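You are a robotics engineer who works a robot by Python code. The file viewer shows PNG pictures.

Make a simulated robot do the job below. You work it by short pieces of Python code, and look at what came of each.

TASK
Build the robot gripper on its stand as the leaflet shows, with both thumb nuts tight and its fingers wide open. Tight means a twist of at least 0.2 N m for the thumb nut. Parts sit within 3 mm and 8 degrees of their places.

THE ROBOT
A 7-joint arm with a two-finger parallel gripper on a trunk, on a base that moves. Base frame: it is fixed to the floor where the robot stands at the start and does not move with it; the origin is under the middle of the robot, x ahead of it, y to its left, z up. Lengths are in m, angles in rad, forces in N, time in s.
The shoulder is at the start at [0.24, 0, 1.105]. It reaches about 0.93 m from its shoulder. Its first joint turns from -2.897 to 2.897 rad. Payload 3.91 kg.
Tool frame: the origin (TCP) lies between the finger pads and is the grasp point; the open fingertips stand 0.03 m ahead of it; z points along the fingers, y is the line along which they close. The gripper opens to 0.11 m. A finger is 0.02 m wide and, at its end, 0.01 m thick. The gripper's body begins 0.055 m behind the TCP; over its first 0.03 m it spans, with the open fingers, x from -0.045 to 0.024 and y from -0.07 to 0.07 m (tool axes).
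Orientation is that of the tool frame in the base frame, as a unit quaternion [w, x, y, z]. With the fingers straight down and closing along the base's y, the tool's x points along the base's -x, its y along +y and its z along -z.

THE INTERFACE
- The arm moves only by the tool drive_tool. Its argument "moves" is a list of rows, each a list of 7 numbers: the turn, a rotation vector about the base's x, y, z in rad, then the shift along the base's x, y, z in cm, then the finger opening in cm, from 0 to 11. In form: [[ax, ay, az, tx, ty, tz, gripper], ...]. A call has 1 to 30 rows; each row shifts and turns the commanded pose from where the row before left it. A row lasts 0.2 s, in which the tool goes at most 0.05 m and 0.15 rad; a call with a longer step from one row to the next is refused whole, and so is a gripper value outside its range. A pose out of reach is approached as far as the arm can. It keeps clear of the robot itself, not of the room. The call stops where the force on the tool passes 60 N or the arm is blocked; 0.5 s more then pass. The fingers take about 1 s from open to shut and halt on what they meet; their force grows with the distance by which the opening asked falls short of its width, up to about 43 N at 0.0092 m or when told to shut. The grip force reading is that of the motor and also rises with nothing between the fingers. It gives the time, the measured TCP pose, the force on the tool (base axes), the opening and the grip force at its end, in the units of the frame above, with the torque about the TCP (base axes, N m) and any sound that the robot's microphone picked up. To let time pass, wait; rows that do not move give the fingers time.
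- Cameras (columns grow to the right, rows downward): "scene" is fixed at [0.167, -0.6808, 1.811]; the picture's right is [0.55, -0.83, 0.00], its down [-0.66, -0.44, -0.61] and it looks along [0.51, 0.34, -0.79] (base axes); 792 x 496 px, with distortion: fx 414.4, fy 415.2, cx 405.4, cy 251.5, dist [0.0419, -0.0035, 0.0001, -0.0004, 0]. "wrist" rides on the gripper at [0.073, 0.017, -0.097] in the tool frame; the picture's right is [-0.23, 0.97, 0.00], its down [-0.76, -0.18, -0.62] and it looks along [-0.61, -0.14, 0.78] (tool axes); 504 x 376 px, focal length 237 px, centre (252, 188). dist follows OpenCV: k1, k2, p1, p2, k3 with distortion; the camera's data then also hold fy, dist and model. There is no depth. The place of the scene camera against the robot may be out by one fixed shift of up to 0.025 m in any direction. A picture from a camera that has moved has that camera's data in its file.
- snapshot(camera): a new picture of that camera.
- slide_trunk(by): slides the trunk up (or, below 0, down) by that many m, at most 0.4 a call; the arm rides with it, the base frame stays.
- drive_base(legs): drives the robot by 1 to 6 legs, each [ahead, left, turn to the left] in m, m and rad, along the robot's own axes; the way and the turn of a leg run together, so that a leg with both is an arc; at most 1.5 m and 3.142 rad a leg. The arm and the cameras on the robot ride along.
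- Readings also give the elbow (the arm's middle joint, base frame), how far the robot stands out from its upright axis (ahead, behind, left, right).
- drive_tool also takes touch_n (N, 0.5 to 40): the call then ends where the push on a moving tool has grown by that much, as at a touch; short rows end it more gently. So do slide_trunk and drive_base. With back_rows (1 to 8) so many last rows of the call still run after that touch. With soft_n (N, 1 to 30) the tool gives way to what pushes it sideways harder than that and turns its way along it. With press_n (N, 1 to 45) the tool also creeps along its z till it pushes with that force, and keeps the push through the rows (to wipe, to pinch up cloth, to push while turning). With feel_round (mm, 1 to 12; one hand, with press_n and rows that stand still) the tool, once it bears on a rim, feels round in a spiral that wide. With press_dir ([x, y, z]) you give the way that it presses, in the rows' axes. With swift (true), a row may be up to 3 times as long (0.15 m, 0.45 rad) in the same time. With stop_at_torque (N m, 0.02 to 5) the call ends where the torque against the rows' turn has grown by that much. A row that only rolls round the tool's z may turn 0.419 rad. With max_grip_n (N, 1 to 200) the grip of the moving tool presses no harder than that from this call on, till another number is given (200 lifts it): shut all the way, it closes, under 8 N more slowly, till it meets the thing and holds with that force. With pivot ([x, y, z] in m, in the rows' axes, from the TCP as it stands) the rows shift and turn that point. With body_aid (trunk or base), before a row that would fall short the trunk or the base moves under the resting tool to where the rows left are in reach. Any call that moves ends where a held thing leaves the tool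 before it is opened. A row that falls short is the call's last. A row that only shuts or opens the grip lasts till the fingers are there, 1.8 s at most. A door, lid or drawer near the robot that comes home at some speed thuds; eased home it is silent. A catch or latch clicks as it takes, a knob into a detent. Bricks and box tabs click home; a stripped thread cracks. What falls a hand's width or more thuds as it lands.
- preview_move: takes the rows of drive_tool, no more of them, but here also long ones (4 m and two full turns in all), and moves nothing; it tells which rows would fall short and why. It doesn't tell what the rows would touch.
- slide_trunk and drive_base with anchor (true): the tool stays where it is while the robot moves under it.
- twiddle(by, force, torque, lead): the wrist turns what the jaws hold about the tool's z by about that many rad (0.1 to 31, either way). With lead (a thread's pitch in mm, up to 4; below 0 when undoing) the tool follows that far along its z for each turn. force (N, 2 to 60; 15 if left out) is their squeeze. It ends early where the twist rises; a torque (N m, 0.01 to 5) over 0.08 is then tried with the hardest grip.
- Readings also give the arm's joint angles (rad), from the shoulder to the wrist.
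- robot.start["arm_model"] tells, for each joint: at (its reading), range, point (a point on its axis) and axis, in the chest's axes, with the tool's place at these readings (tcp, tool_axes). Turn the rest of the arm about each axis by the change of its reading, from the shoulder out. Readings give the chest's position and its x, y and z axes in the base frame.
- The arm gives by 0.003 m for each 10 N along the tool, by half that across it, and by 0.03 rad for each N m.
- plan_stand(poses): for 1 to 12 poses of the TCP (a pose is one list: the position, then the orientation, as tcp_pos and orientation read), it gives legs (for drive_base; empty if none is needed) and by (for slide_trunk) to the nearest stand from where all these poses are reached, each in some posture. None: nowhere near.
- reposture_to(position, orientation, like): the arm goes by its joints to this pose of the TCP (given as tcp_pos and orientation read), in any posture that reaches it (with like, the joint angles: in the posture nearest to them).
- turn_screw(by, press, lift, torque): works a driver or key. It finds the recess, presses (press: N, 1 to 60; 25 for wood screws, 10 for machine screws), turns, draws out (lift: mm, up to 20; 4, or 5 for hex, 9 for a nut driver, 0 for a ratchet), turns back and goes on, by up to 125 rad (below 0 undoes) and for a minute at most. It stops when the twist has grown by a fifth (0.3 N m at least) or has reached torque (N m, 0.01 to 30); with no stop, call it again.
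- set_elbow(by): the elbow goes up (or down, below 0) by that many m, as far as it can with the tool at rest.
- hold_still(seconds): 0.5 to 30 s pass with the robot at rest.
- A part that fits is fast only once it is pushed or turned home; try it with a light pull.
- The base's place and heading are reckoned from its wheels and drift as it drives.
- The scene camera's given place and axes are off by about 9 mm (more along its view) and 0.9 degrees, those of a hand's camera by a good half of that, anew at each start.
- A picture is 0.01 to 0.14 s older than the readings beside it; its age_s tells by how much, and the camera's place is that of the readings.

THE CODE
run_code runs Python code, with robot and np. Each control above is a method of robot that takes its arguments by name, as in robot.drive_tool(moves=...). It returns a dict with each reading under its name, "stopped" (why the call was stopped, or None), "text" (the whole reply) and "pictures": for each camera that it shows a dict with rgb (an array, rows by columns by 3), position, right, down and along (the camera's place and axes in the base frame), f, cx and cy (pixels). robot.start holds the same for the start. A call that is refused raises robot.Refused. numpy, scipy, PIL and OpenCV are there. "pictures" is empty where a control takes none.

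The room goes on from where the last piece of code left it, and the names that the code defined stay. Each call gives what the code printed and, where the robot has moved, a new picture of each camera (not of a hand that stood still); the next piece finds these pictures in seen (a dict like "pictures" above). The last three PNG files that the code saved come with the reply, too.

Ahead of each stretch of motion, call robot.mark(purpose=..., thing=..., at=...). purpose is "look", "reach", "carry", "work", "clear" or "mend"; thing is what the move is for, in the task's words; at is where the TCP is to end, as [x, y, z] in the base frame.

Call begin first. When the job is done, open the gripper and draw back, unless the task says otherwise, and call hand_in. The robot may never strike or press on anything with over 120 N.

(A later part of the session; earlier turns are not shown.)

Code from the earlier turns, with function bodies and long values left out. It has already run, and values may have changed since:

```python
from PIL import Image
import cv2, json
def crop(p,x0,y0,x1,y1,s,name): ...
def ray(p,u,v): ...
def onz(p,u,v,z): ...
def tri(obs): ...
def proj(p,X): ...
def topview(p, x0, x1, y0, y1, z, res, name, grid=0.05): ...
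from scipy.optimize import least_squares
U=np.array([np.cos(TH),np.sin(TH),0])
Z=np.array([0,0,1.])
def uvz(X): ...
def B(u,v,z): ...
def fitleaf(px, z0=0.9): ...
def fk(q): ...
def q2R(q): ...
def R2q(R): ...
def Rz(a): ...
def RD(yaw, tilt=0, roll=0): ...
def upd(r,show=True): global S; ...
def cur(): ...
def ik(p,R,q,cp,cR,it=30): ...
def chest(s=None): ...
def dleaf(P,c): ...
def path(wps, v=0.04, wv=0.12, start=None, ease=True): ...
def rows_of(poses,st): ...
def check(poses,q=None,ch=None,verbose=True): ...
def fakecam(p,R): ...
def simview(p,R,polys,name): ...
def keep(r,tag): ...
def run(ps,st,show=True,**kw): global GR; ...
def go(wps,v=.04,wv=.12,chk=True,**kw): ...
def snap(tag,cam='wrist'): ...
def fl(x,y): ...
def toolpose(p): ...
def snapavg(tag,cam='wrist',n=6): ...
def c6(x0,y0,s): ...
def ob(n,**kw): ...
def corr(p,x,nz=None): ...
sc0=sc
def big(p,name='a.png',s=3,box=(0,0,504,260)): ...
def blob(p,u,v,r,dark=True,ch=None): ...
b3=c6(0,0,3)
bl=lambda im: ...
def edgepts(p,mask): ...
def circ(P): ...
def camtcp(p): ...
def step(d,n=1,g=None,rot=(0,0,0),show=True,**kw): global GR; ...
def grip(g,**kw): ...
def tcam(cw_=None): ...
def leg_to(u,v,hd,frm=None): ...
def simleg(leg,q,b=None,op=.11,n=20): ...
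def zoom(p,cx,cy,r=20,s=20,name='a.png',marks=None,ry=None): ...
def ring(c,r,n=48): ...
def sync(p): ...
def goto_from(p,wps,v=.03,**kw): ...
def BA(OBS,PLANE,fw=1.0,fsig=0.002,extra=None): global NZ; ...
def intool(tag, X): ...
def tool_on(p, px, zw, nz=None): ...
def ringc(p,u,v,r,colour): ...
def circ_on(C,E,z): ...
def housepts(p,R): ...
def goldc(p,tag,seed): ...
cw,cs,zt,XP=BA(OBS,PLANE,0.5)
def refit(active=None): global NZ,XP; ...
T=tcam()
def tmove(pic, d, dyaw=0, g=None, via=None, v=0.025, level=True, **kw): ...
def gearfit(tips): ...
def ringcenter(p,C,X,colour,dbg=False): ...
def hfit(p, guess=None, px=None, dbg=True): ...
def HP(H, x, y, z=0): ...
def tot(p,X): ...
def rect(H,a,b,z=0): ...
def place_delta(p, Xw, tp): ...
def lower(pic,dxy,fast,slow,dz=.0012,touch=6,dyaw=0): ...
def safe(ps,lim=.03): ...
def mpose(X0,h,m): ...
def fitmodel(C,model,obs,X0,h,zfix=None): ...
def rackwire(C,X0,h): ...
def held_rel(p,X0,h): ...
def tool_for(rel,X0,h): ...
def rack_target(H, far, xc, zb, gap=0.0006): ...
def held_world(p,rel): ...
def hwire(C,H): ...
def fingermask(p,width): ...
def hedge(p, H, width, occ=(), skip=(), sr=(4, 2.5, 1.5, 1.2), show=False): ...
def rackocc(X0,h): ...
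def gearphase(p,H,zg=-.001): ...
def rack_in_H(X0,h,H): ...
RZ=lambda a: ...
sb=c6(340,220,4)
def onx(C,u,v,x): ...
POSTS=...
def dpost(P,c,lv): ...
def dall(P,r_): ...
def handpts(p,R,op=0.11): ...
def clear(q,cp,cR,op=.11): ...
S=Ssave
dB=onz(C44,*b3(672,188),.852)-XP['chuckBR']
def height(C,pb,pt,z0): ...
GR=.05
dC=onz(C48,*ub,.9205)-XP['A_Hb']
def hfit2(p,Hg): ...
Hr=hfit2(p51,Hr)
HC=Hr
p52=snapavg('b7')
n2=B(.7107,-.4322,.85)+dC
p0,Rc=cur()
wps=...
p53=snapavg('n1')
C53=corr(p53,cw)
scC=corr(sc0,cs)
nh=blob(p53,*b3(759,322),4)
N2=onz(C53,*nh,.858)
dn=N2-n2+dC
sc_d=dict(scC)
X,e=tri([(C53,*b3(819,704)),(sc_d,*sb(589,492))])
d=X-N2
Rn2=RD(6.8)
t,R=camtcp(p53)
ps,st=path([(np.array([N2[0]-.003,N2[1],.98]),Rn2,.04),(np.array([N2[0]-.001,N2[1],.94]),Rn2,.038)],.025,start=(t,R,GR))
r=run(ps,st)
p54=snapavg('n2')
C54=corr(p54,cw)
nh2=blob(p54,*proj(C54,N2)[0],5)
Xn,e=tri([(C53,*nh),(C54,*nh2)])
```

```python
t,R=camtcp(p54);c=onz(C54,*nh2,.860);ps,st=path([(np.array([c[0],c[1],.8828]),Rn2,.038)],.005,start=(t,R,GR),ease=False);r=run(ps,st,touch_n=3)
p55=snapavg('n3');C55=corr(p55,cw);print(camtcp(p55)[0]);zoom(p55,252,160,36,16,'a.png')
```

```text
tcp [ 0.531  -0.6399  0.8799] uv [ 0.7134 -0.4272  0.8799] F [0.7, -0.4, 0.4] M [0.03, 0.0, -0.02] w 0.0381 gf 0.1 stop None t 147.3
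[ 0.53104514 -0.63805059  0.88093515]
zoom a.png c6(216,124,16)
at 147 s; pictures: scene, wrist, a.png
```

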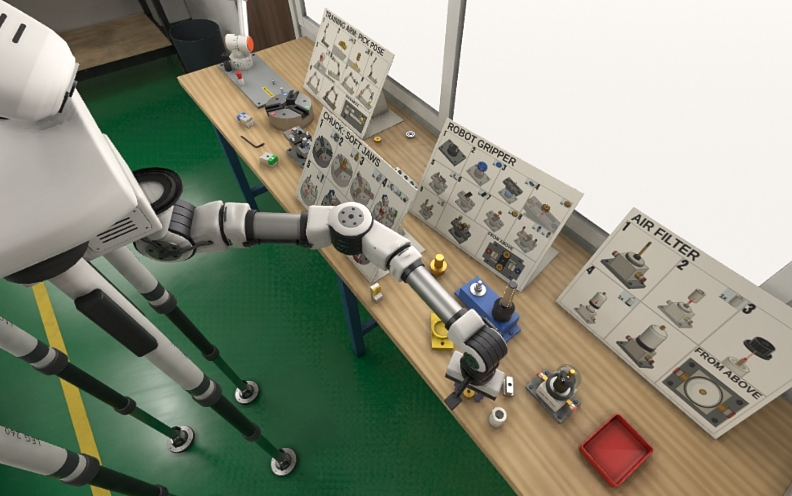

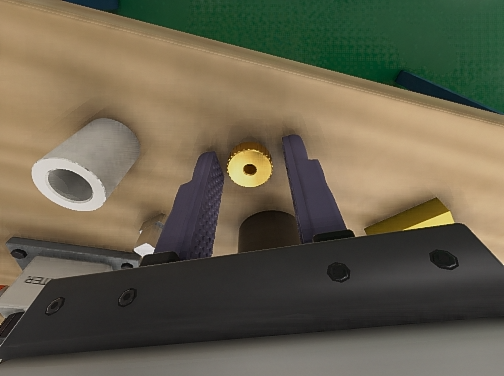

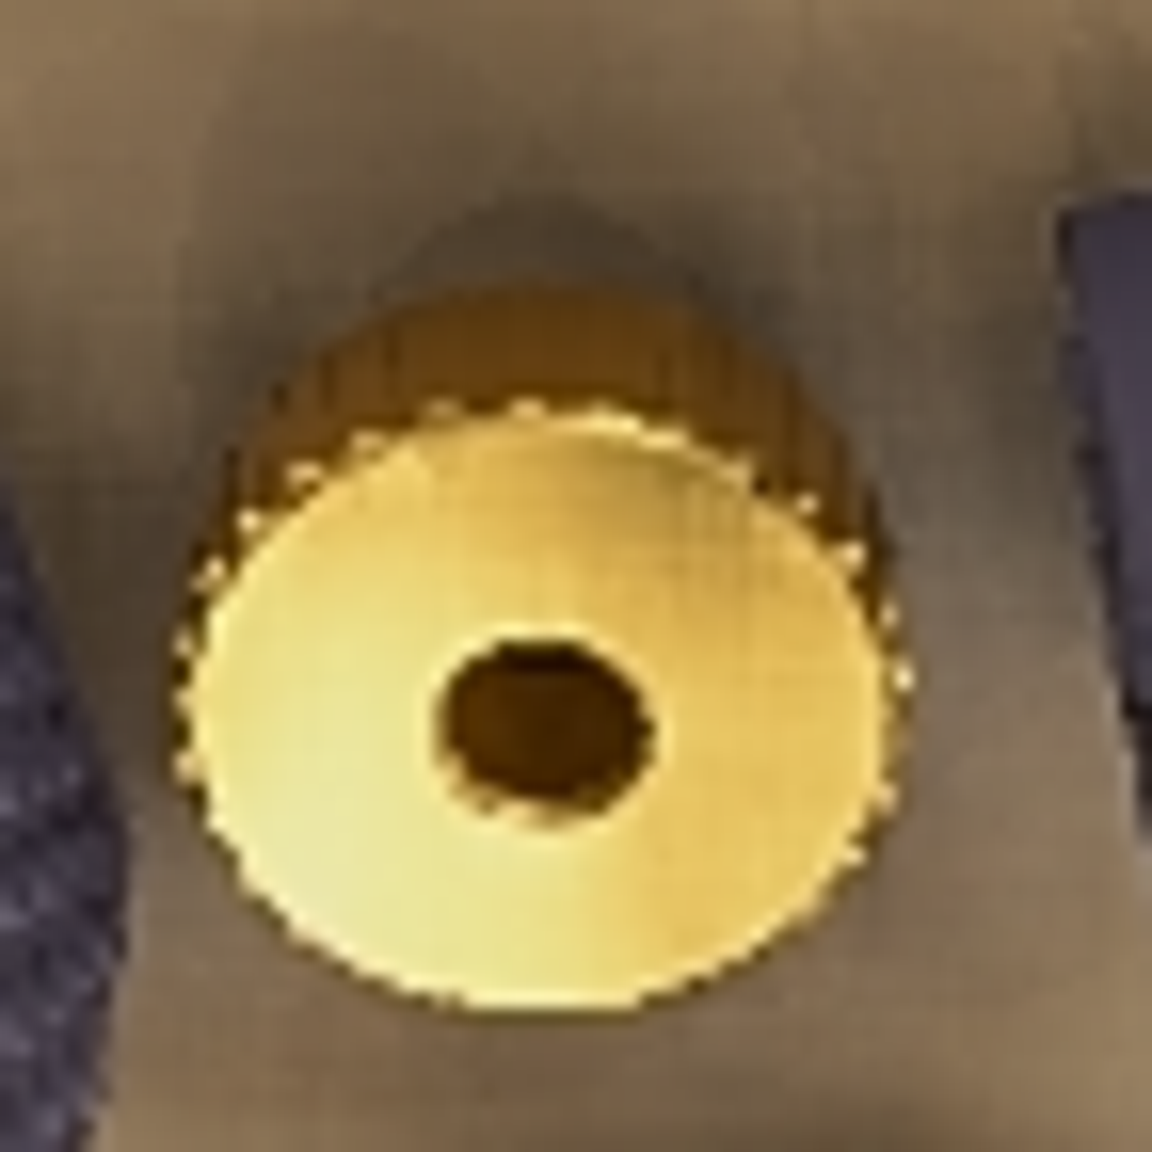

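```python
def nutfit(p,seed,z,C=None):
    C=C or T;im=cv2.resize(p['rgb'],None,fx=4,fy=4,interpolation=cv2.INTER_CUBIC).astype(int)
    m=((im[...,0]>165)&(im[...,0]-im[...,2]>65)&(im[...,1]>135)).astype(np.uint8);m=cv2.morphologyEx(m,cv2.MORPH_OPEN,cv2.getStructuringElement(cv2.MORPH_ELLIPSE,(13,13)))
    n,lab=cv2.connectedComponents(m);m=lab==lab[int(seed[1]*4),int(seed[0]*4)];E=(edgepts(p,m)+.5)/4-.5
    P=np.array([onz(C,*e,z) for e in E[::2]]);c0,r0=circ(P)
    s=least_squares(lambda x:np.linalg.norm(P[:,:2]-x[:2],axis=1)-x[2],np.r_[c0,r0],loss='cauchy',f_scale=.0002,x_scale=1e-3).x
    return np.r_[s[:2],z],s[2]
print(height(C55,c6(216,124,16)(545,285),c6(216,124,16)(545,405),.85))
print('n3',nutfit(p55,(250,180),.0207),'n2',nutfit(p54,(252,134),.0808),'n1',nutfit(p53,(252,114),.160))
c,_=nutfit(p55,(250,180),.0207);_,Rn=camtcp(p55);d=Rn@np.array([c[0],c[1]-.0004,0])
r=upd(robot.drive_tool(moves=[[0,0,0,d[0]*100,d[1]*100,.2,3.5],[0,0,0,0,0,0,1.2]],max_grip_n=30));GR=.012
p56=snapavg('n4');print(camtcp(p56)[0]);zoom(p56,252,160,36,16,'a.png');print(nutfit(p56,(251,178),.0225))
```

```text
0.008920839922587187
n3 (array([-0.00102484, -0.00119602,  0.0207    ]), np.float64(0.01261437880124468)) n2 (array([7.12527018e-06, 5.03751954e-04, 8.08000000e-02]), np.float64(0.012767911083389951)) n1 (array([-0.01451496, -0.00262351,  0.16      ]), np.float64(0.012552319686608984))
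tcp [ 0.5335 -0.6404  0.8829] uv [ 0.7159 -0.4268  0.8829] F [-0.3, -0.1, 0.7] M [-0.01, 0.02, -0.02] w 0.0237 gf 25.3 stop None t 149.2
[ 0.53440654 -0.63993559  0.88280963]
zoom a.png c6(216,124,16)
(array([-0.00024898, -0.00013065,  0.0225    ]), np.float64(0.011921024275712802))
at 149 s; pictures: scene, wrist, a.png
```

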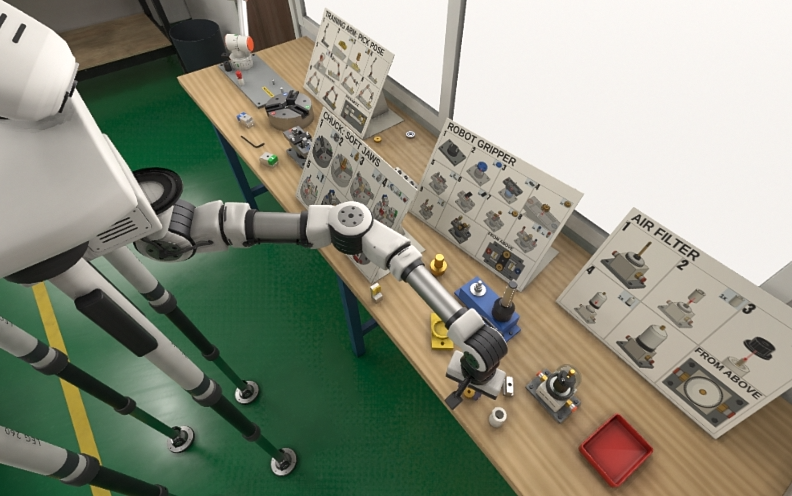

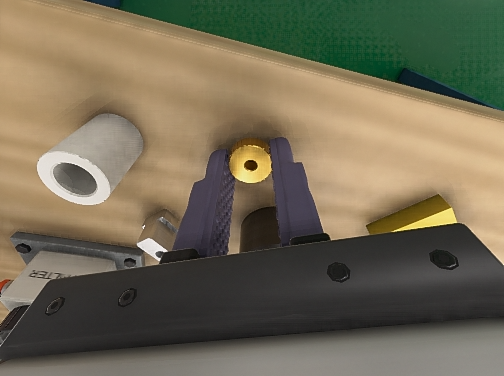

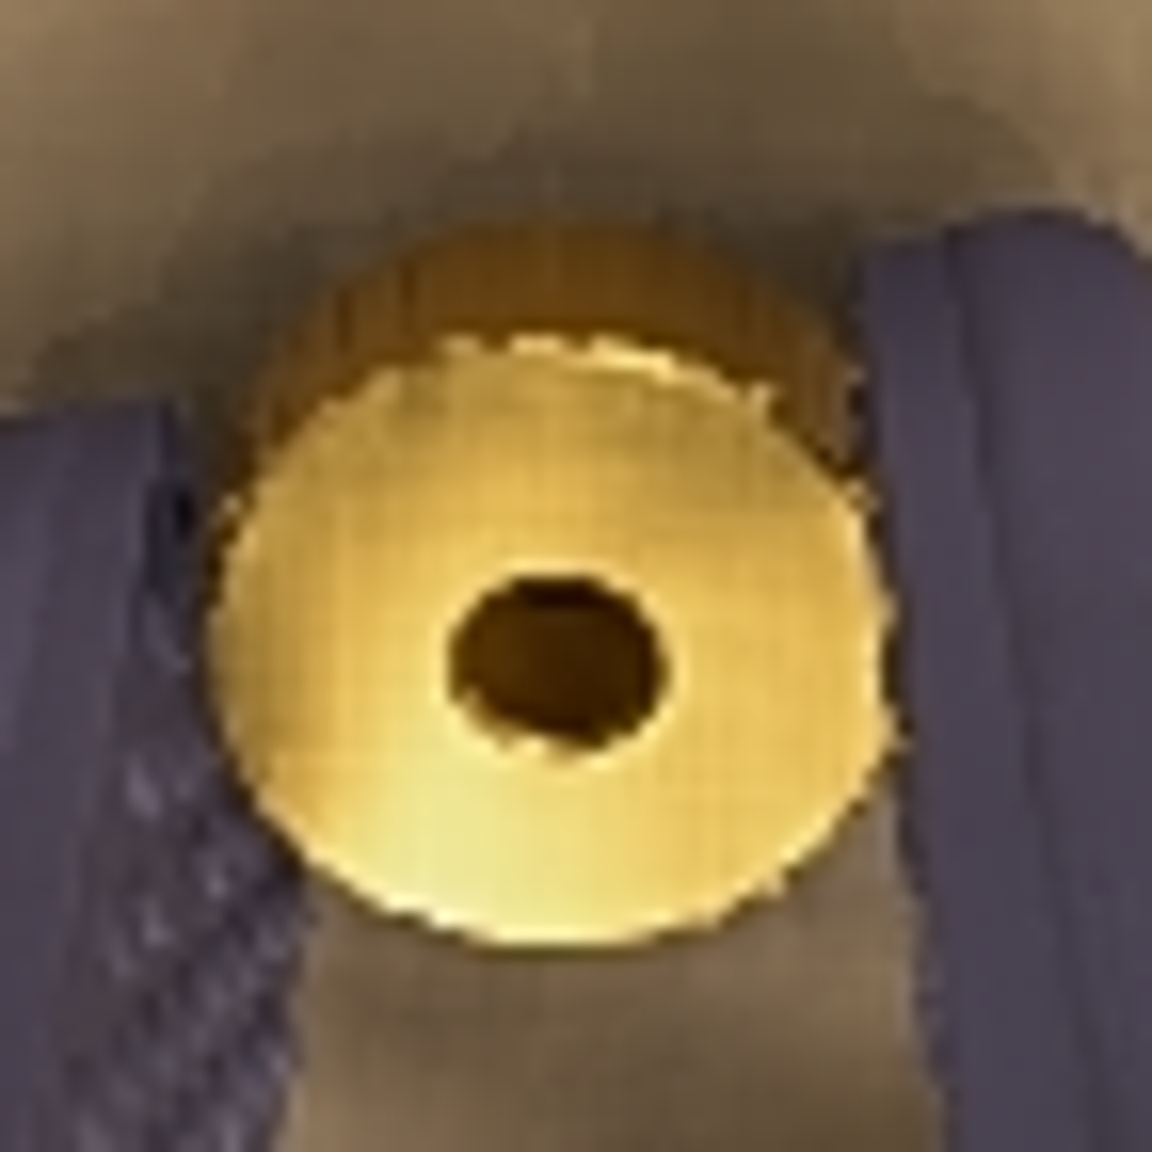

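```python
p0,Rc=cur();yn=np.degrees(HC[1])+90
studN=HP(HC,0,-.026,.0195);pe=studN+Z*(.0325+.02)-U*.012
wps=[(p0+B(-.004,-.002,.05),Rc,.012),(B(.69,-.43,1.0),Rc,.012),(B(.65,-.28,1.05),RD(35),.012),(B(.63,.05,1.06),RD(85),.012),(B(.67,.40,1.05),RD(140),.012),(pe+B(-.025,-.005,.025),RD(yn),.012),(pe,RD(yn),.012)]
ps,st=path(wps,.048,.145);ps.append(ps[-1]);check(ps);print(len(ps))
print([round(dall(handpts(p,R,.025),0)[0],3) for p,R,g in ps])
```

```text
27 rows; clear {'upper': (0.149, 'chuck'), 'elbow': (0.117, 'chuck'), 'fore': (0.096, 'holder2'), 'wrist': (0.014, 'holder2'), 'hand': (0.014, 'holder2')} ikerr 0.0000 lim 0.06 q [-1.48  1.59  1.49  1.46  1.56  1.66  0.01] elbow uv [0.43 0.48 1.17]
27
[np.float64(0.014), np.float64(0.035), np.float64(0.074), np.float64(0.068), np.float64(0.083), np.float64(0.115), np.float64(0.15), np.float64(0.184), np.float64(0.166), np.float64(0.14), np.float64(0.134), np.float64(0.138), np.float64(0.135), np.float64(0.133), np.float64(0.132), np.float64(0.131), np.float64(0.131), np.float64(0.127), np.float64(0.122), np.float64(0.114), np.float64(0.099), np.float64(0.084), np.float64(0.072), np.float64(0.09), np.float64(0.082), np.float64(0.079), np.float64(0.079)]
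at 149 s; pictures: none, as the robot has not moved
```

```python
robot.mark(purpose='carry',thing='first thumb nut',at=list(map(float,studN+Z*.032)))
r=run(ps,st);print(r['joint angles'])
p57=snapavg('n5');C57=corr(p57,cw);H=hfit(p57,HC)[:2]
zoom(p57,252,120,120,6,'a.png',ry=80,marks=hwire(C57,H)+[proj(C57,ring(HP(H,0,s*.026,.0195),.0025)) for s in(-1,1)])
```

```text
tcp [0.9151 0.234  0.9931] uv [0.7854 0.5247 0.9931] F [-0.2, -0.3, -0.9] M [-0.04, 0.0, -0.02] w 0.0237 gf 25.7 stop None t 155.1
[-1.484, 1.628, 1.531, 1.464, 1.515, 1.621, 0.01]
b 72 0.00882 4e-05
r 69 0.00883 0.00014
housing [0.8247 0.5258 0.9197] hd 71.14
zoom a.png c6(132,40,6)
at 155 s; pictures: scene, wrist, a.png
```

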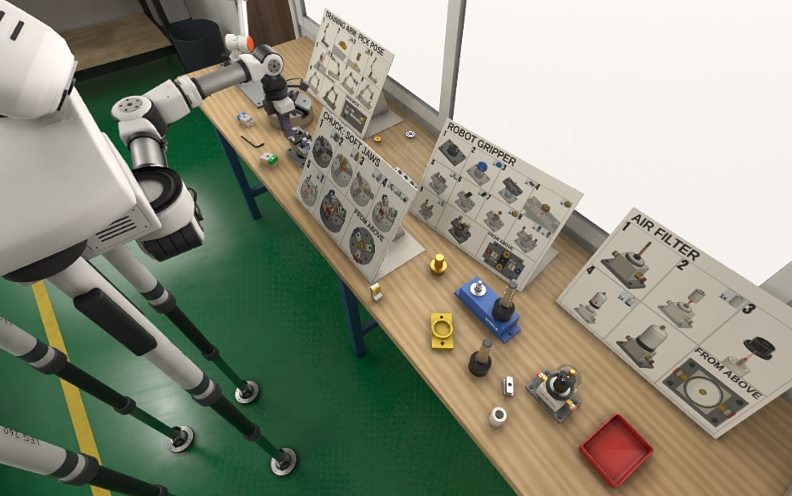

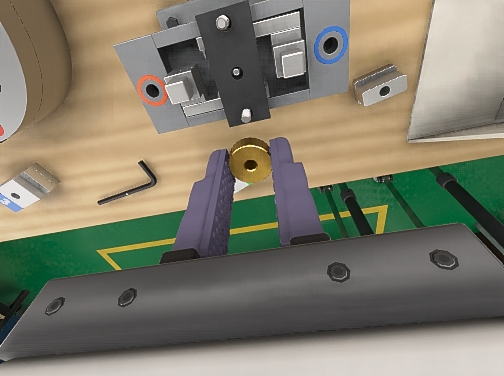

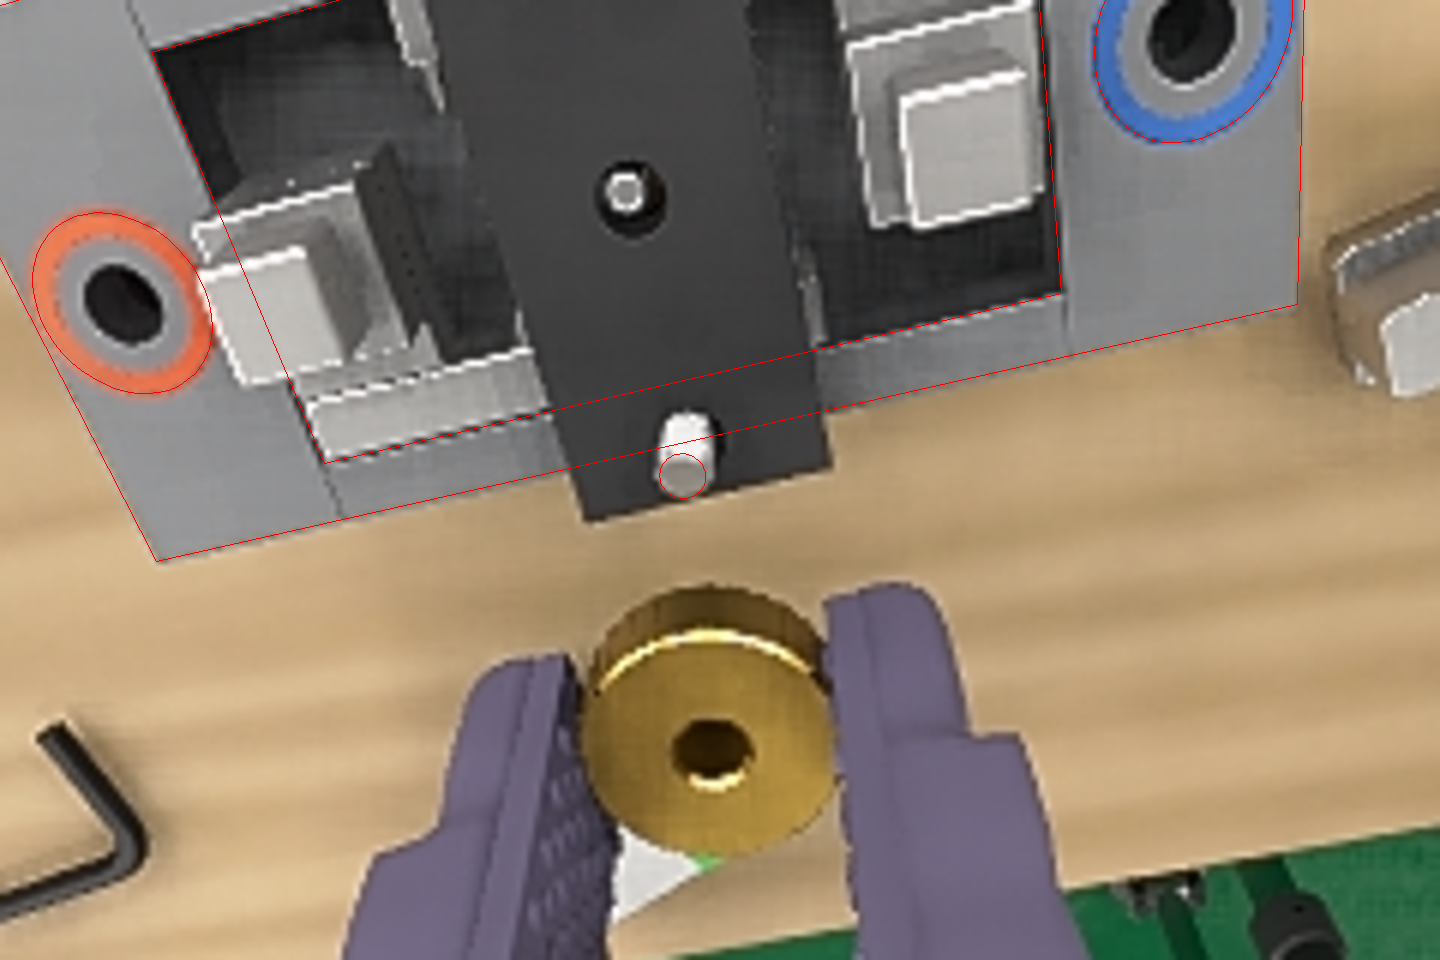

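```python
big(p57)
```

```text
at 155 s; pictures: a.png
```

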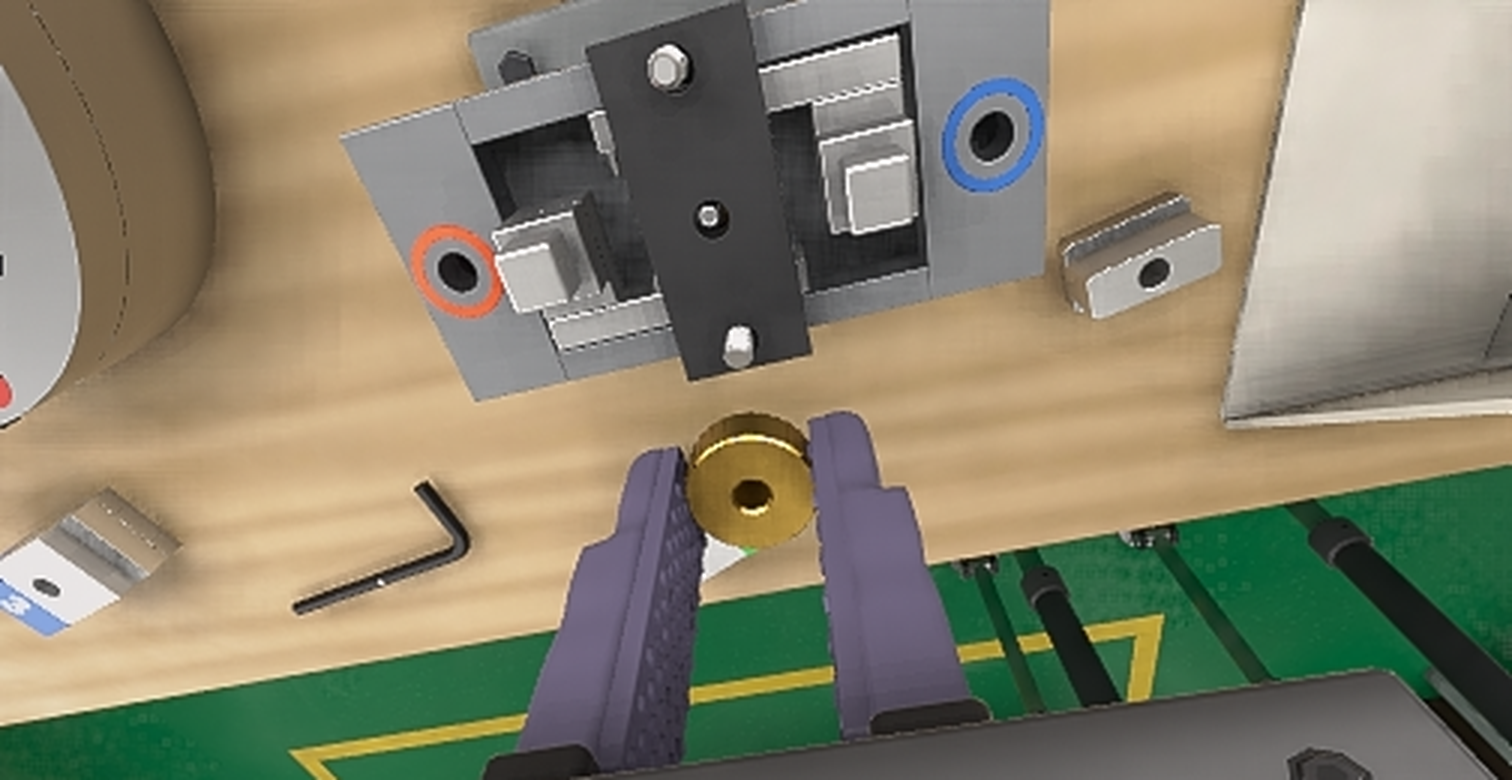

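```python
st=HP(H,0,-.026,.0195);print(tot(p57,st), camtcp(p57))
print(S['text'])
```

```text
[ 0.0155547  -0.00030265  0.05494387] (array([0.91342994, 0.23517247, 0.99422203]), array([[ 9.46206775e-01, -3.23525634e-01, -4.88908049e-03],
       [-3.23528743e-01, -9.46218329e-01,  1.62691991e-04],
       [-4.67877260e-03,  1.42781780e-03, -9.99988035e-01]]))
clock: 155.1
tcp_pos: [0.9151, 0.234, 0.9931]
orientation: [0.002, 0.986, -0.165, -0.003]
wrist_force: [-0.2, -0.3, -0.9]
moment: [-0.04, 0.0, -0.02]
grip_width: 0.0237
grip_force: 25.7
joint angles: [-1.484, 1.628, 1.531, 1.464, 1.515, 1.621, 0.01]
elbow: [0.5626, 0.3136, 1.1814]
joints allow a turn about the tool's z of: [2.967, -2.967]
trunk travel left (down, up): [-0.673, 0.01]
robot x, y, heading: [0.1574, 0.0805, -0.344]
stands out: [0.765, 0.34, 0.452, 0.34]
chest position: [0.2883, 0.035, 1.1582]
chest axes: [[0.9432, -0.3323, 0.0], [0.3323, 0.9432, 0.0], [0.0001, 0.0, 1.0]]
at 155 s; pictures: none, as the robot has not moved
```

```python
robot.mark(purpose='carry',thing='first thumb nut',at=[float(a) for a in (st+Z*.028)])
t,R=camtcp(p57)
tgt=st+Z*(.0325+.0045)-R@np.array([.0003,0,0])
ps,s0=path([(t+R@np.array([.011,-.0002,.008]),RD(161.1),GR),(tgt,RD(161.1),GR)],.012,start=(t,R,GR));ps.append(ps[-1]);check(ps);r=run(ps,s0)
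p58=snapavg('n6');H=hfit(p58,H[:2])[:2];st=HP(H,0,-.026,.0195);print(tot(p58,st))
C=corr(p58,cw)
an=np.linspace(0,2*np.pi,40)
cir=lambda c,r: np.c_[c[0]+r*np.cos(an),c[1]+r*np.sin(an),c[2]+0*an]
zoom(p58,250,120,70,8,'a.png',[proj(C,cir(st,.003)),proj(C,cir(HP(H,0,.026,.0195),.003)),proj(C,cir(HP(H,0,-.026,.008),.003))],ry=70)
```

```text
5 rows; clear {'upper': (0.375, 'chuck'), 'elbow': (0.329, 'chuck'), 'fore': (0.131, 'chuck'), 'wrist': (0.104, 'chuck'), 'hand': (0.08, 'chuck')} ikerr 0.0001 lim 0.39 q [-1.45  1.61  1.55  1.42  1.54  1.59  0.02] elbow uv [0.44 0.48 1.17]
tcp [0.9302 0.2285 0.9756] uv [0.8015 0.5245 0.9756] F [0.5, -0.3, -0.6] M [0.03, -0.02, -0.03] w 0.0237 gf 25.7 stop None t 156.1
b 72 0.00887 3e-05
r 67 0.00886 0.0001
housing [0.8254 0.5243 0.9205] hd 71.17
[-0.00168847 -0.00015676  0.03620138]
zoom a.png c6(180,50,8)
at 156 s; pictures: scene, wrist, a.png
```

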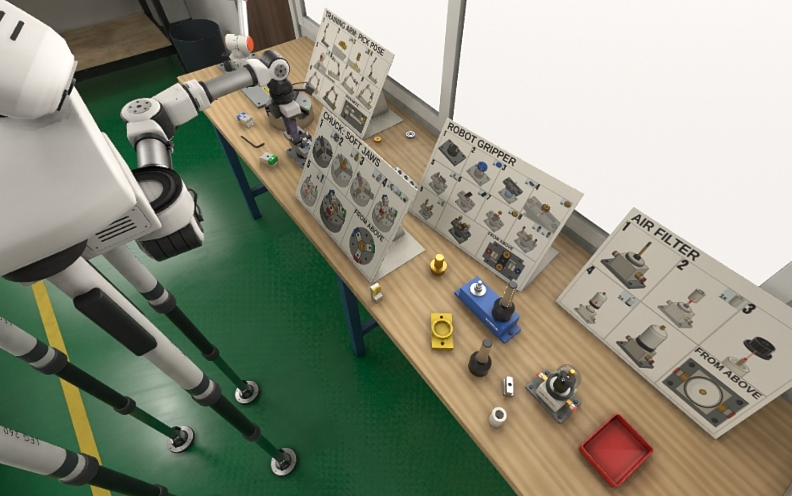

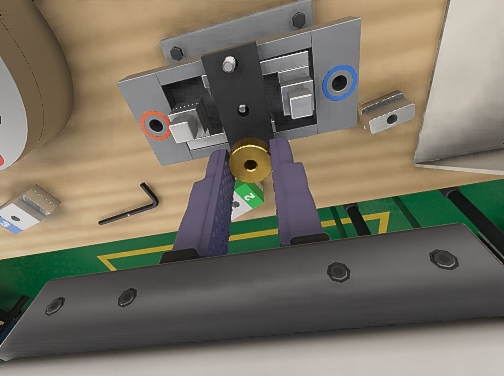

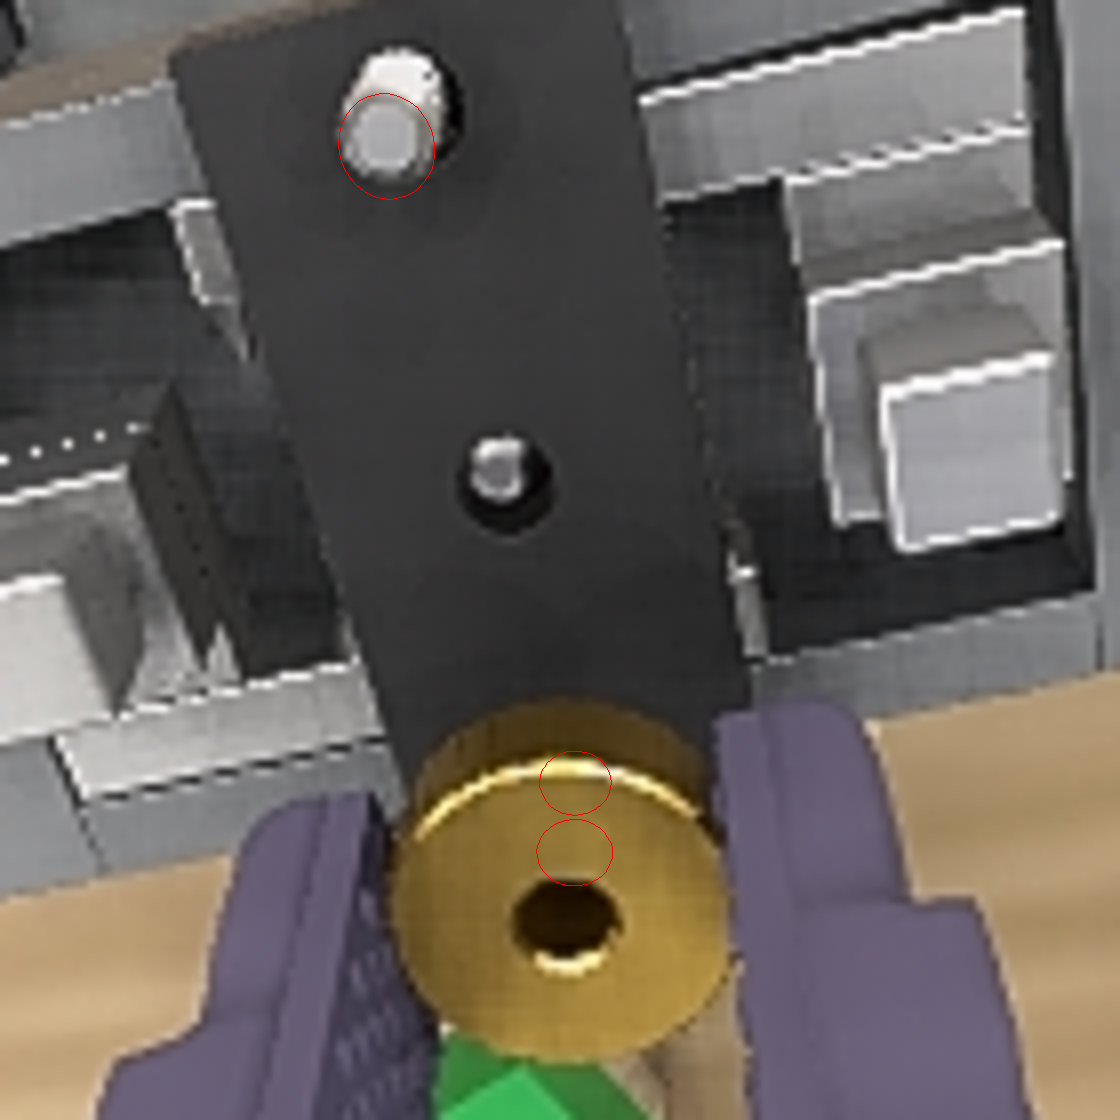

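```python
H57=hfit(p57,H[:2],dbg=False)[:2];C57=corr(p57,cw)
def inH(Hh,X):
    c,h=Hh[:2];d=X-c;return np.array([d@[np.cos(h),np.sin(h),0],d@[np.sin(h),-np.cos(h),0],d[2]])
I1=zoom(p57,238,70,40,10,None,[proj(C57,cir(HP(H57,0,y,z),r_)) for y,z,r_ in [(-.026,.0195,.003),(-.026,.008,.003),(.026,.0195,.003),(.026,.008,.003),(0,.008,.003)]],ry=60)
I2=zoom(p58,238,105,40,10,None,[proj(C,cir(HP(H,0,y,z),r_)) for y,z,r_ in [(.026,.0195,.003),(.026,.008,.003),(0,.008,.003)]],ry=60)
W=Image.new('RGB',(1600,1200));W.paste(I1,(0,0));W.paste(I2,(800,0));W.save('a.png')
```

```text
zoom None c6(198,10,10)
zoom None c6(198,45,10)
at 156 s; pictures: a.png
```

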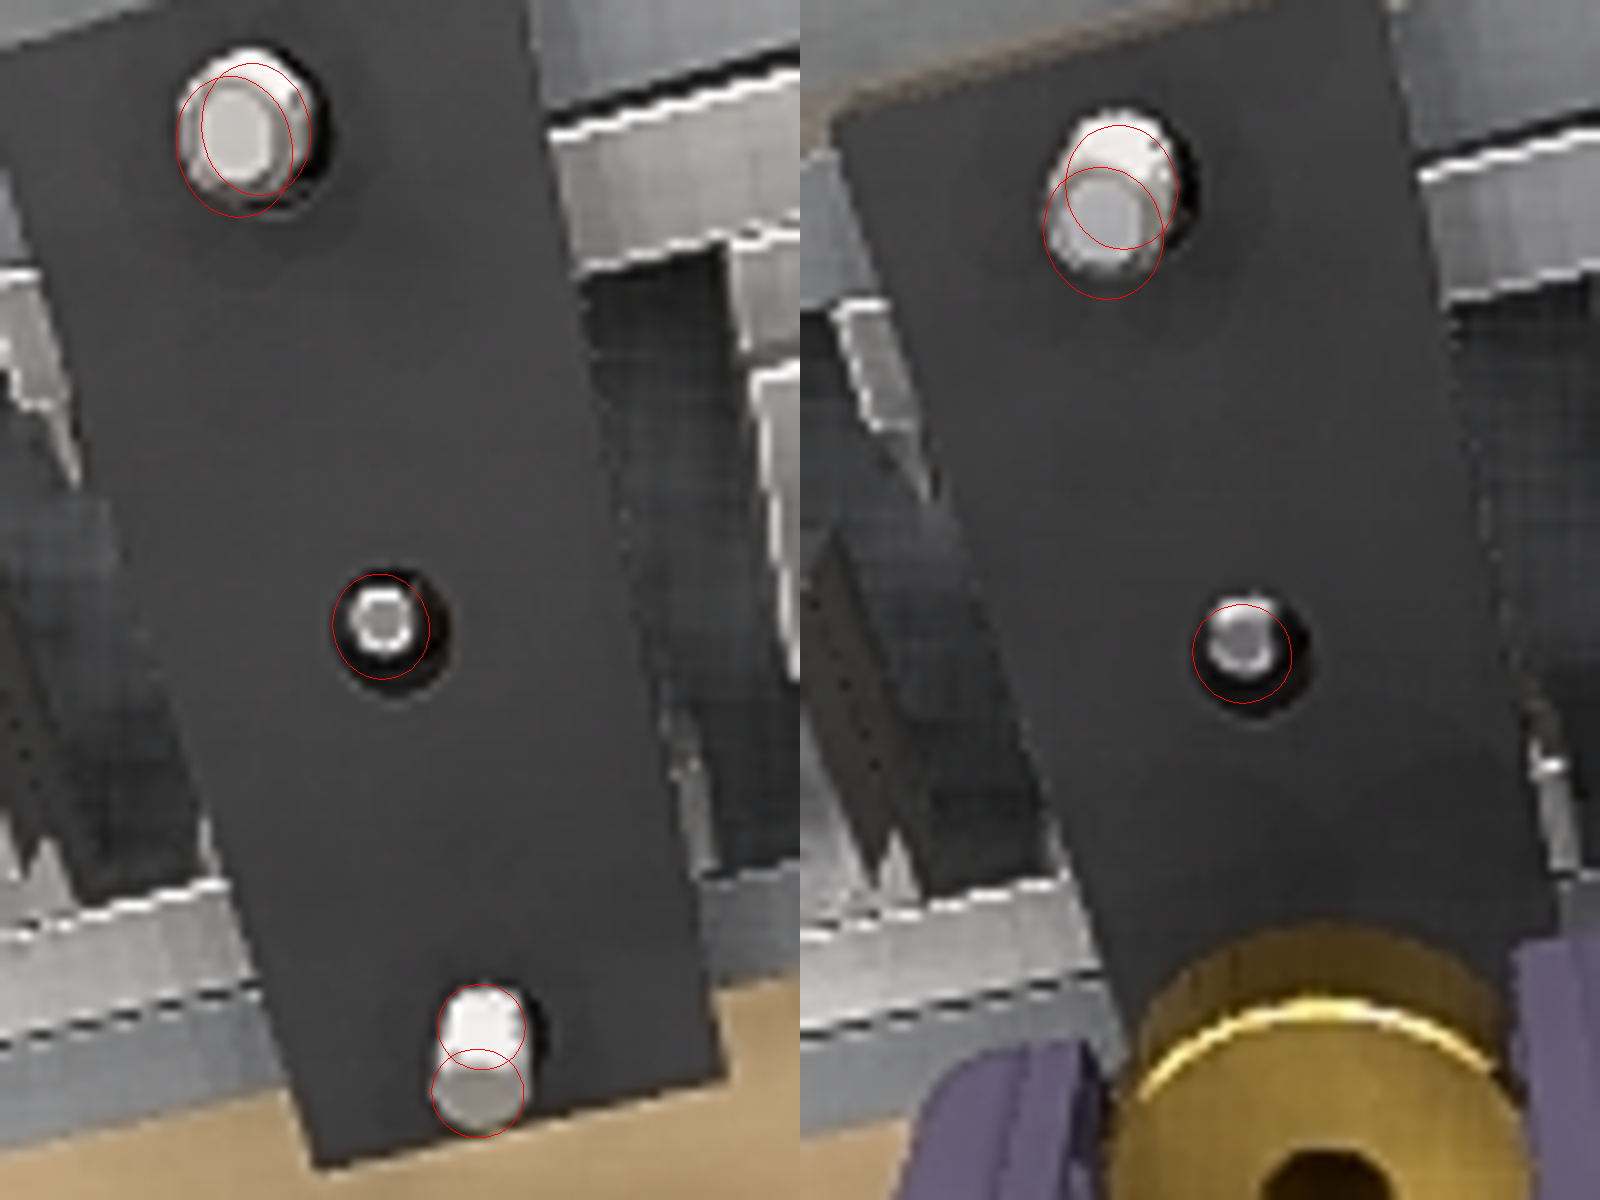

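```python
r=lower(p58,(-.0018,-.0002),.0015,.006,dz=.0008,touch=3)
print(r['text'])
p59=snapavg('n7');H=hfit(p59,H[:2])[:2];st=HP(H,0,-.026,.0195);print(tot(p59,st))
zoom(p59,250,140,50,10,'a.png',ry=50)
```

```text
tcp [0.9273 0.2302 0.9706] uv [0.7982 0.5251 0.9706] F [-0.9, 0.7, -0.1] M [0.03, 0.03, 0.01] w 0.0237 gf 25.8 stop stopped in row 6: the force on the tool changed by as much as was asked; the commanded pose now lies on the row's line, as far along as the tool got t 157.8
clock: 157.8
tcp_pos: [0.9273, 0.2302, 0.9706]
orientation: [0.001, 0.986, -0.165, 0.004]
wrist_force: [-0.9, 0.7, -0.1]
moment: [0.03, 0.03, 0.01]
grip_width: 0.0237
grip_force: 25.8
joint angles: [-1.454, 1.599, 1.555, 1.429, 1.543, 1.585, 0.017]
elbow: [0.5738, 0.3068, 1.1679]
joints allow a turn about the tool's z of: [2.967, -2.967]
trunk travel left (down, up): [-0.673, 0.01]
robot x, y, heading: [0.1575, 0.0805, -0.344]
stands out: [0.777, 0.34, 0.453, 0.34]
chest position: [0.2883, 0.035, 1.1582]
chest axes: [[0.9432, -0.3323, 0.0], [0.3323, 0.9432, 0.0], [0.0, 0.0, 1.0]]
stopped in row 6: the force on the tool changed by as much as was asked; the commanded pose now lies on the row's line, as far along as the tool got
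b 72 0.00879 3e-05
r 65 0.00877 9e-05
housing [0.8256 0.5247 0.9197] hd 71.18
[0.00152983 0.00038316 0.03269514]
zoom a.png c6(200,90,10)
at 158 s; pictures: scene, wrist, a.png
```

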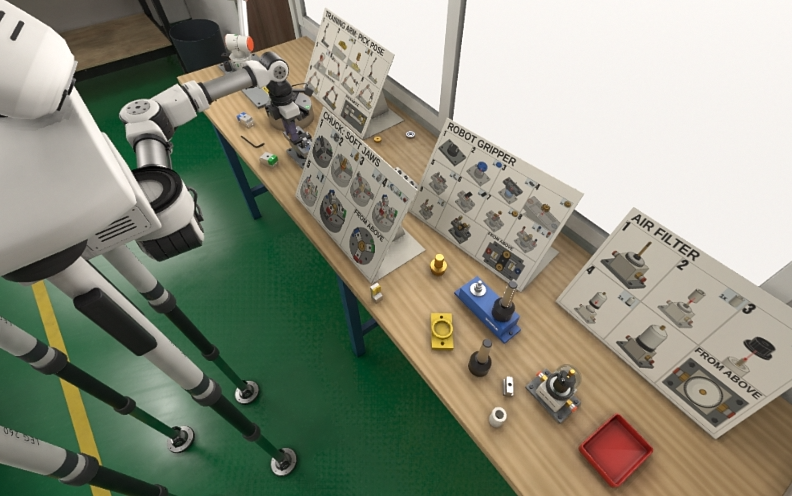

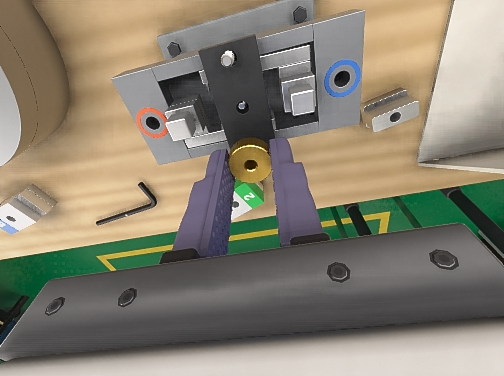

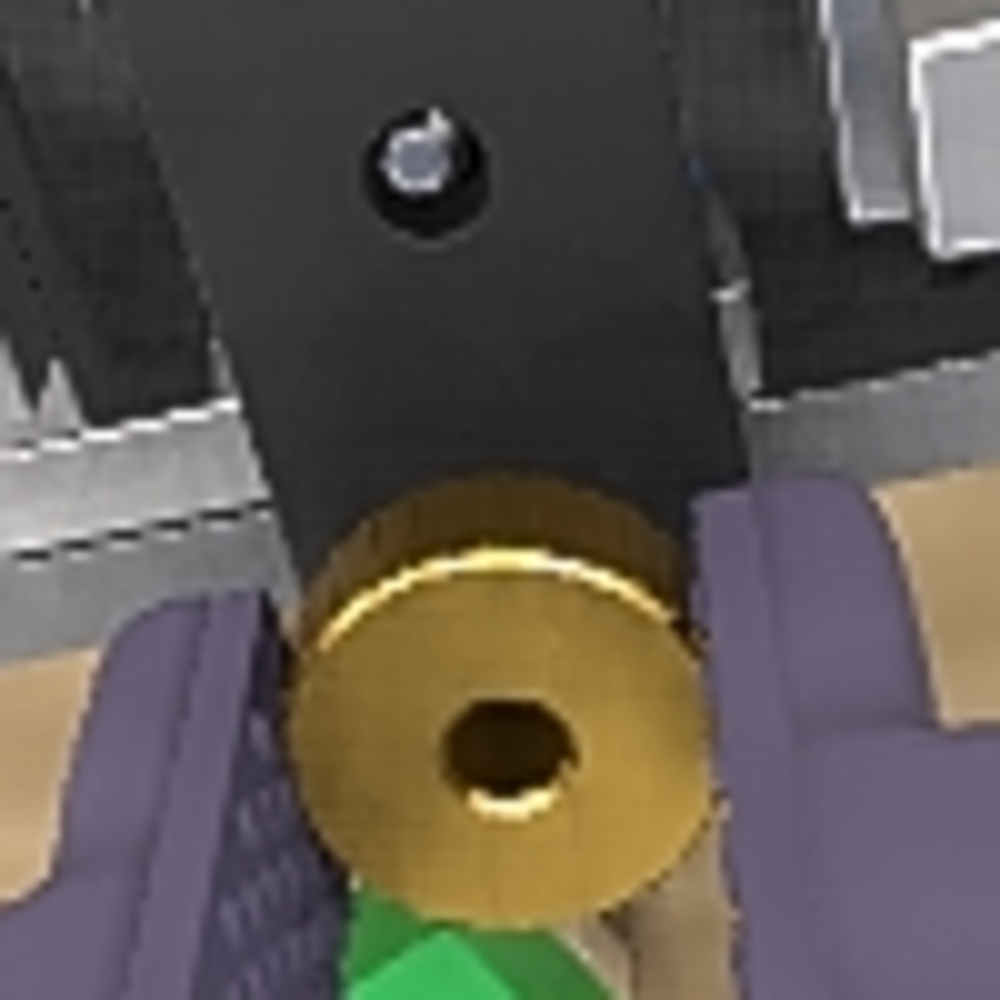

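```python
robot.mark(purpose='work',thing='first thumb nut',at=[float(a) for a in (st+Z*.021)])
t,R=camtcp(p59);d=R@np.array([.0009,.0003,0])
rows=[[0,0,0,d[0]*100/3,d[1]*100/3,0,GR*100]]*3+[[0,0,0,0,0,0,GR*100]]*3
r=upd(robot.drive_tool(moves=[[float(a) for a in x] for x in rows],press_n=4));print(r['text'])
p60=snapavg('n8');H=hfit(p60,H[:2])[:2];st=HP(H,0,-.026,.0195);print(tot(p60,st))
zoom(p60,250,140,50,10,'a.png',ry=50)
```

```text
tcp [0.9277 0.2302 0.9706] uv [0.7986 0.5253 0.9706] F [-4.2, 0.9, 4.3] M [0.01, 0.14, -0.03] w 0.0237 gf 26.0 stop None t 159.2
clock: 159.2
tcp_pos: [0.9277, 0.2302, 0.9706]
orientation: [0.002, 0.986, -0.164, 0.0]
wrist_force: [-4.2, 0.9, 4.3]
mean force: [-4.24, 0.62, 4.16]
moment: [0.01, 0.14, -0.03]
grip_width: 0.0237
grip_force: 26.0
joint angles: [-1.447, 1.599, 1.557, 1.419, 1.541, 1.588, 0.019]
elbow: [0.5749, 0.3073, 1.1668]
joints allow a turn about the tool's z of: [2.967, -2.967]
trunk travel left (down, up): [-0.673, 0.01]
robot x, y, heading: [0.1574, 0.0805, -0.344]
stands out: [0.779, 0.34, 0.453, 0.34]
chest position: [0.2879, 0.035, 1.1566]
chest axes: [[0.9432, -0.3323, 0.0006], [0.3323, 0.9432, 0.0002], [-0.0006, 0.0, 1.0]]
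b 72 0.00889 4e-05
r 67 0.00889 0.00011
housing [0.8252 0.5256 0.9208] hd 71.16
[0.00141737 0.00042185 0.03271083]
zoom a.png c6(200,90,10)
at 159 s; pictures: scene, wrist, a.png
```

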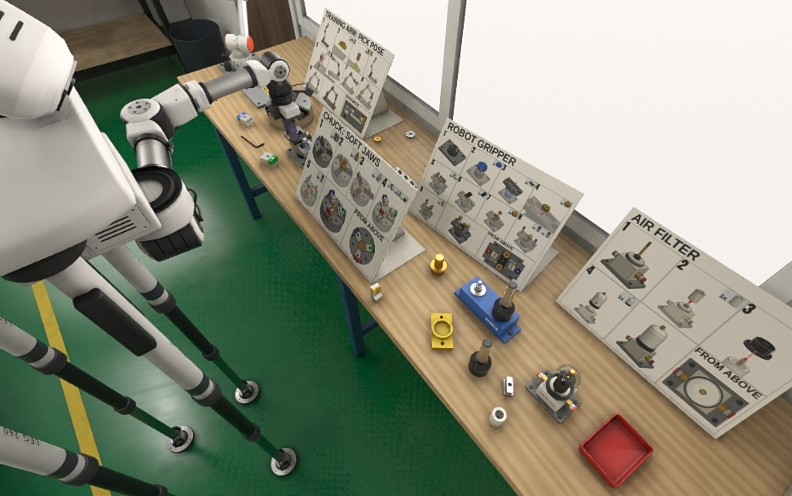

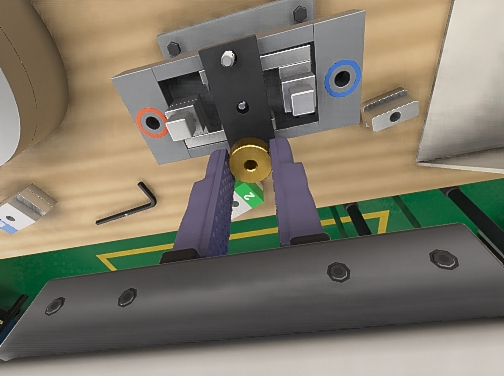

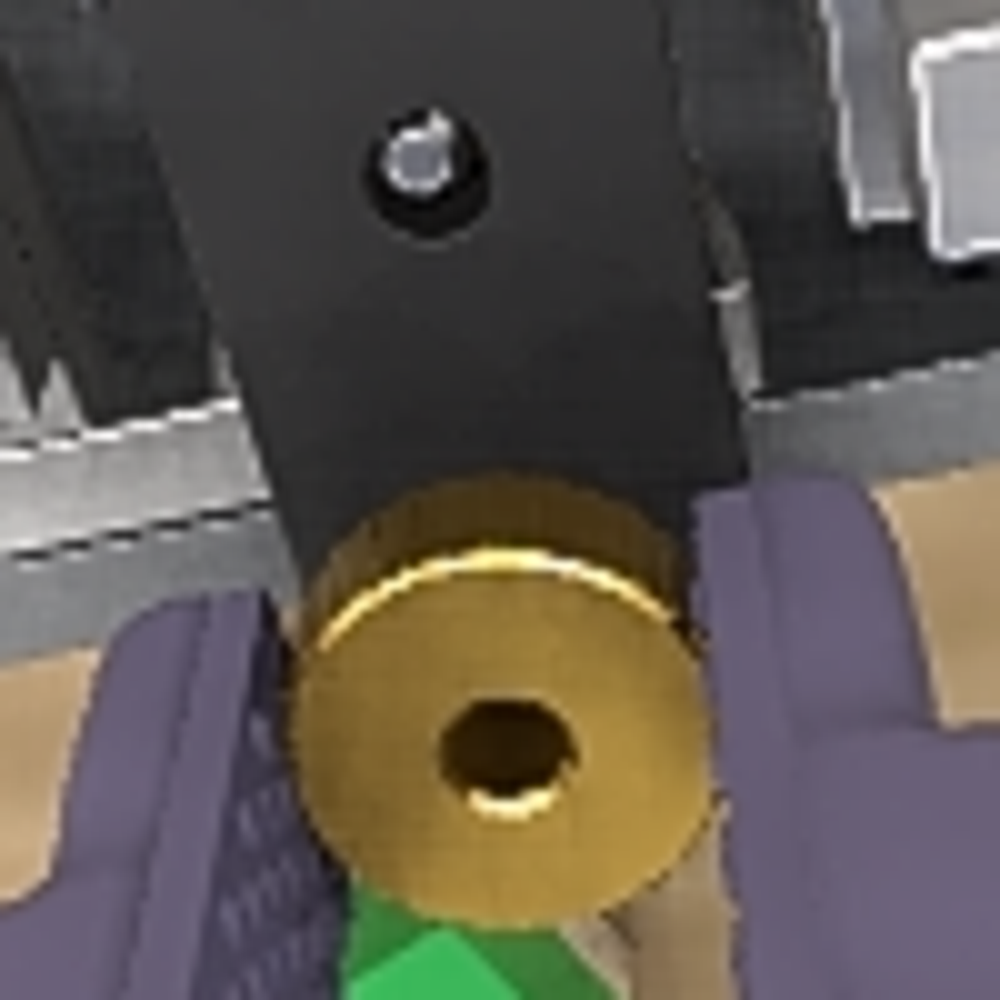

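```python
r=upd(robot.drive_tool(moves=[[0,0,0,0,0,0,GR*100]]*3,press_n=6,feel_round=2));print(r['text'])
p61=snapavg('n9');H=hfit(p61,H[:2])[:2];st=HP(H,0,-.026,.0195);print(tot(p61,st))
zoom(p61,250,140,50,10,'a.png',ry=50)
```

```text
tcp [0.926  0.2294 0.9655] uv [0.7972 0.524  0.9655] F [0.0, -1.1, -0.5] M [0.01, 0.0, -0.02] w 0.0236 gf 25.7 stop stopped in row 3: it sank and bears again, or is held from two sides; the commanded pose is now the measured one t 161.9
clock: 161.9
tcp_pos: [0.926, 0.2294, 0.9655]
orientation: [0.0, 0.986, -0.166, 0.01]
wrist_force: [0.0, -1.1, -0.5]
mean force: [-2.1, 0.76, 4.14]
moment: [0.01, 0.0, -0.02]
grip_width: 0.0236
grip_force: 25.7
joint angles: [-1.463, 1.592, 1.562, 1.445, 1.555, 1.564, 0.012]
elbow: [0.5711, 0.3099, 1.1646]
joints allow a turn about the tool's z of: [2.967, -2.967]
the tool went since the first touch: [-0.001, -0.0005, -0.0061]
trunk travel left (down, up): [-0.673, 0.01]
robot x, y, heading: [0.1575, 0.0805, -0.344]
stands out: [0.776, 0.34, 0.452, 0.34]
chest position: [0.2878, 0.034, 1.1579]
chest axes: [[0.9432, -0.3323, 0.0001], [0.3323, 0.9432, 0.0001], [-0.0001, 0.0, 1.0]]
stopped in row 3: it sank and bears again, or is held from two sides; the commanded pose is now the measured one
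b 72 0.0088 4e-05
r 64 0.00879 0.0001
housing [0.8263 0.5238 0.9203] hd 71.50
[0.00239368 0.00021597 0.02654595]
zoom a.png c6(200,90,10)
at 162 s; pictures: scene, wrist, a.png
```

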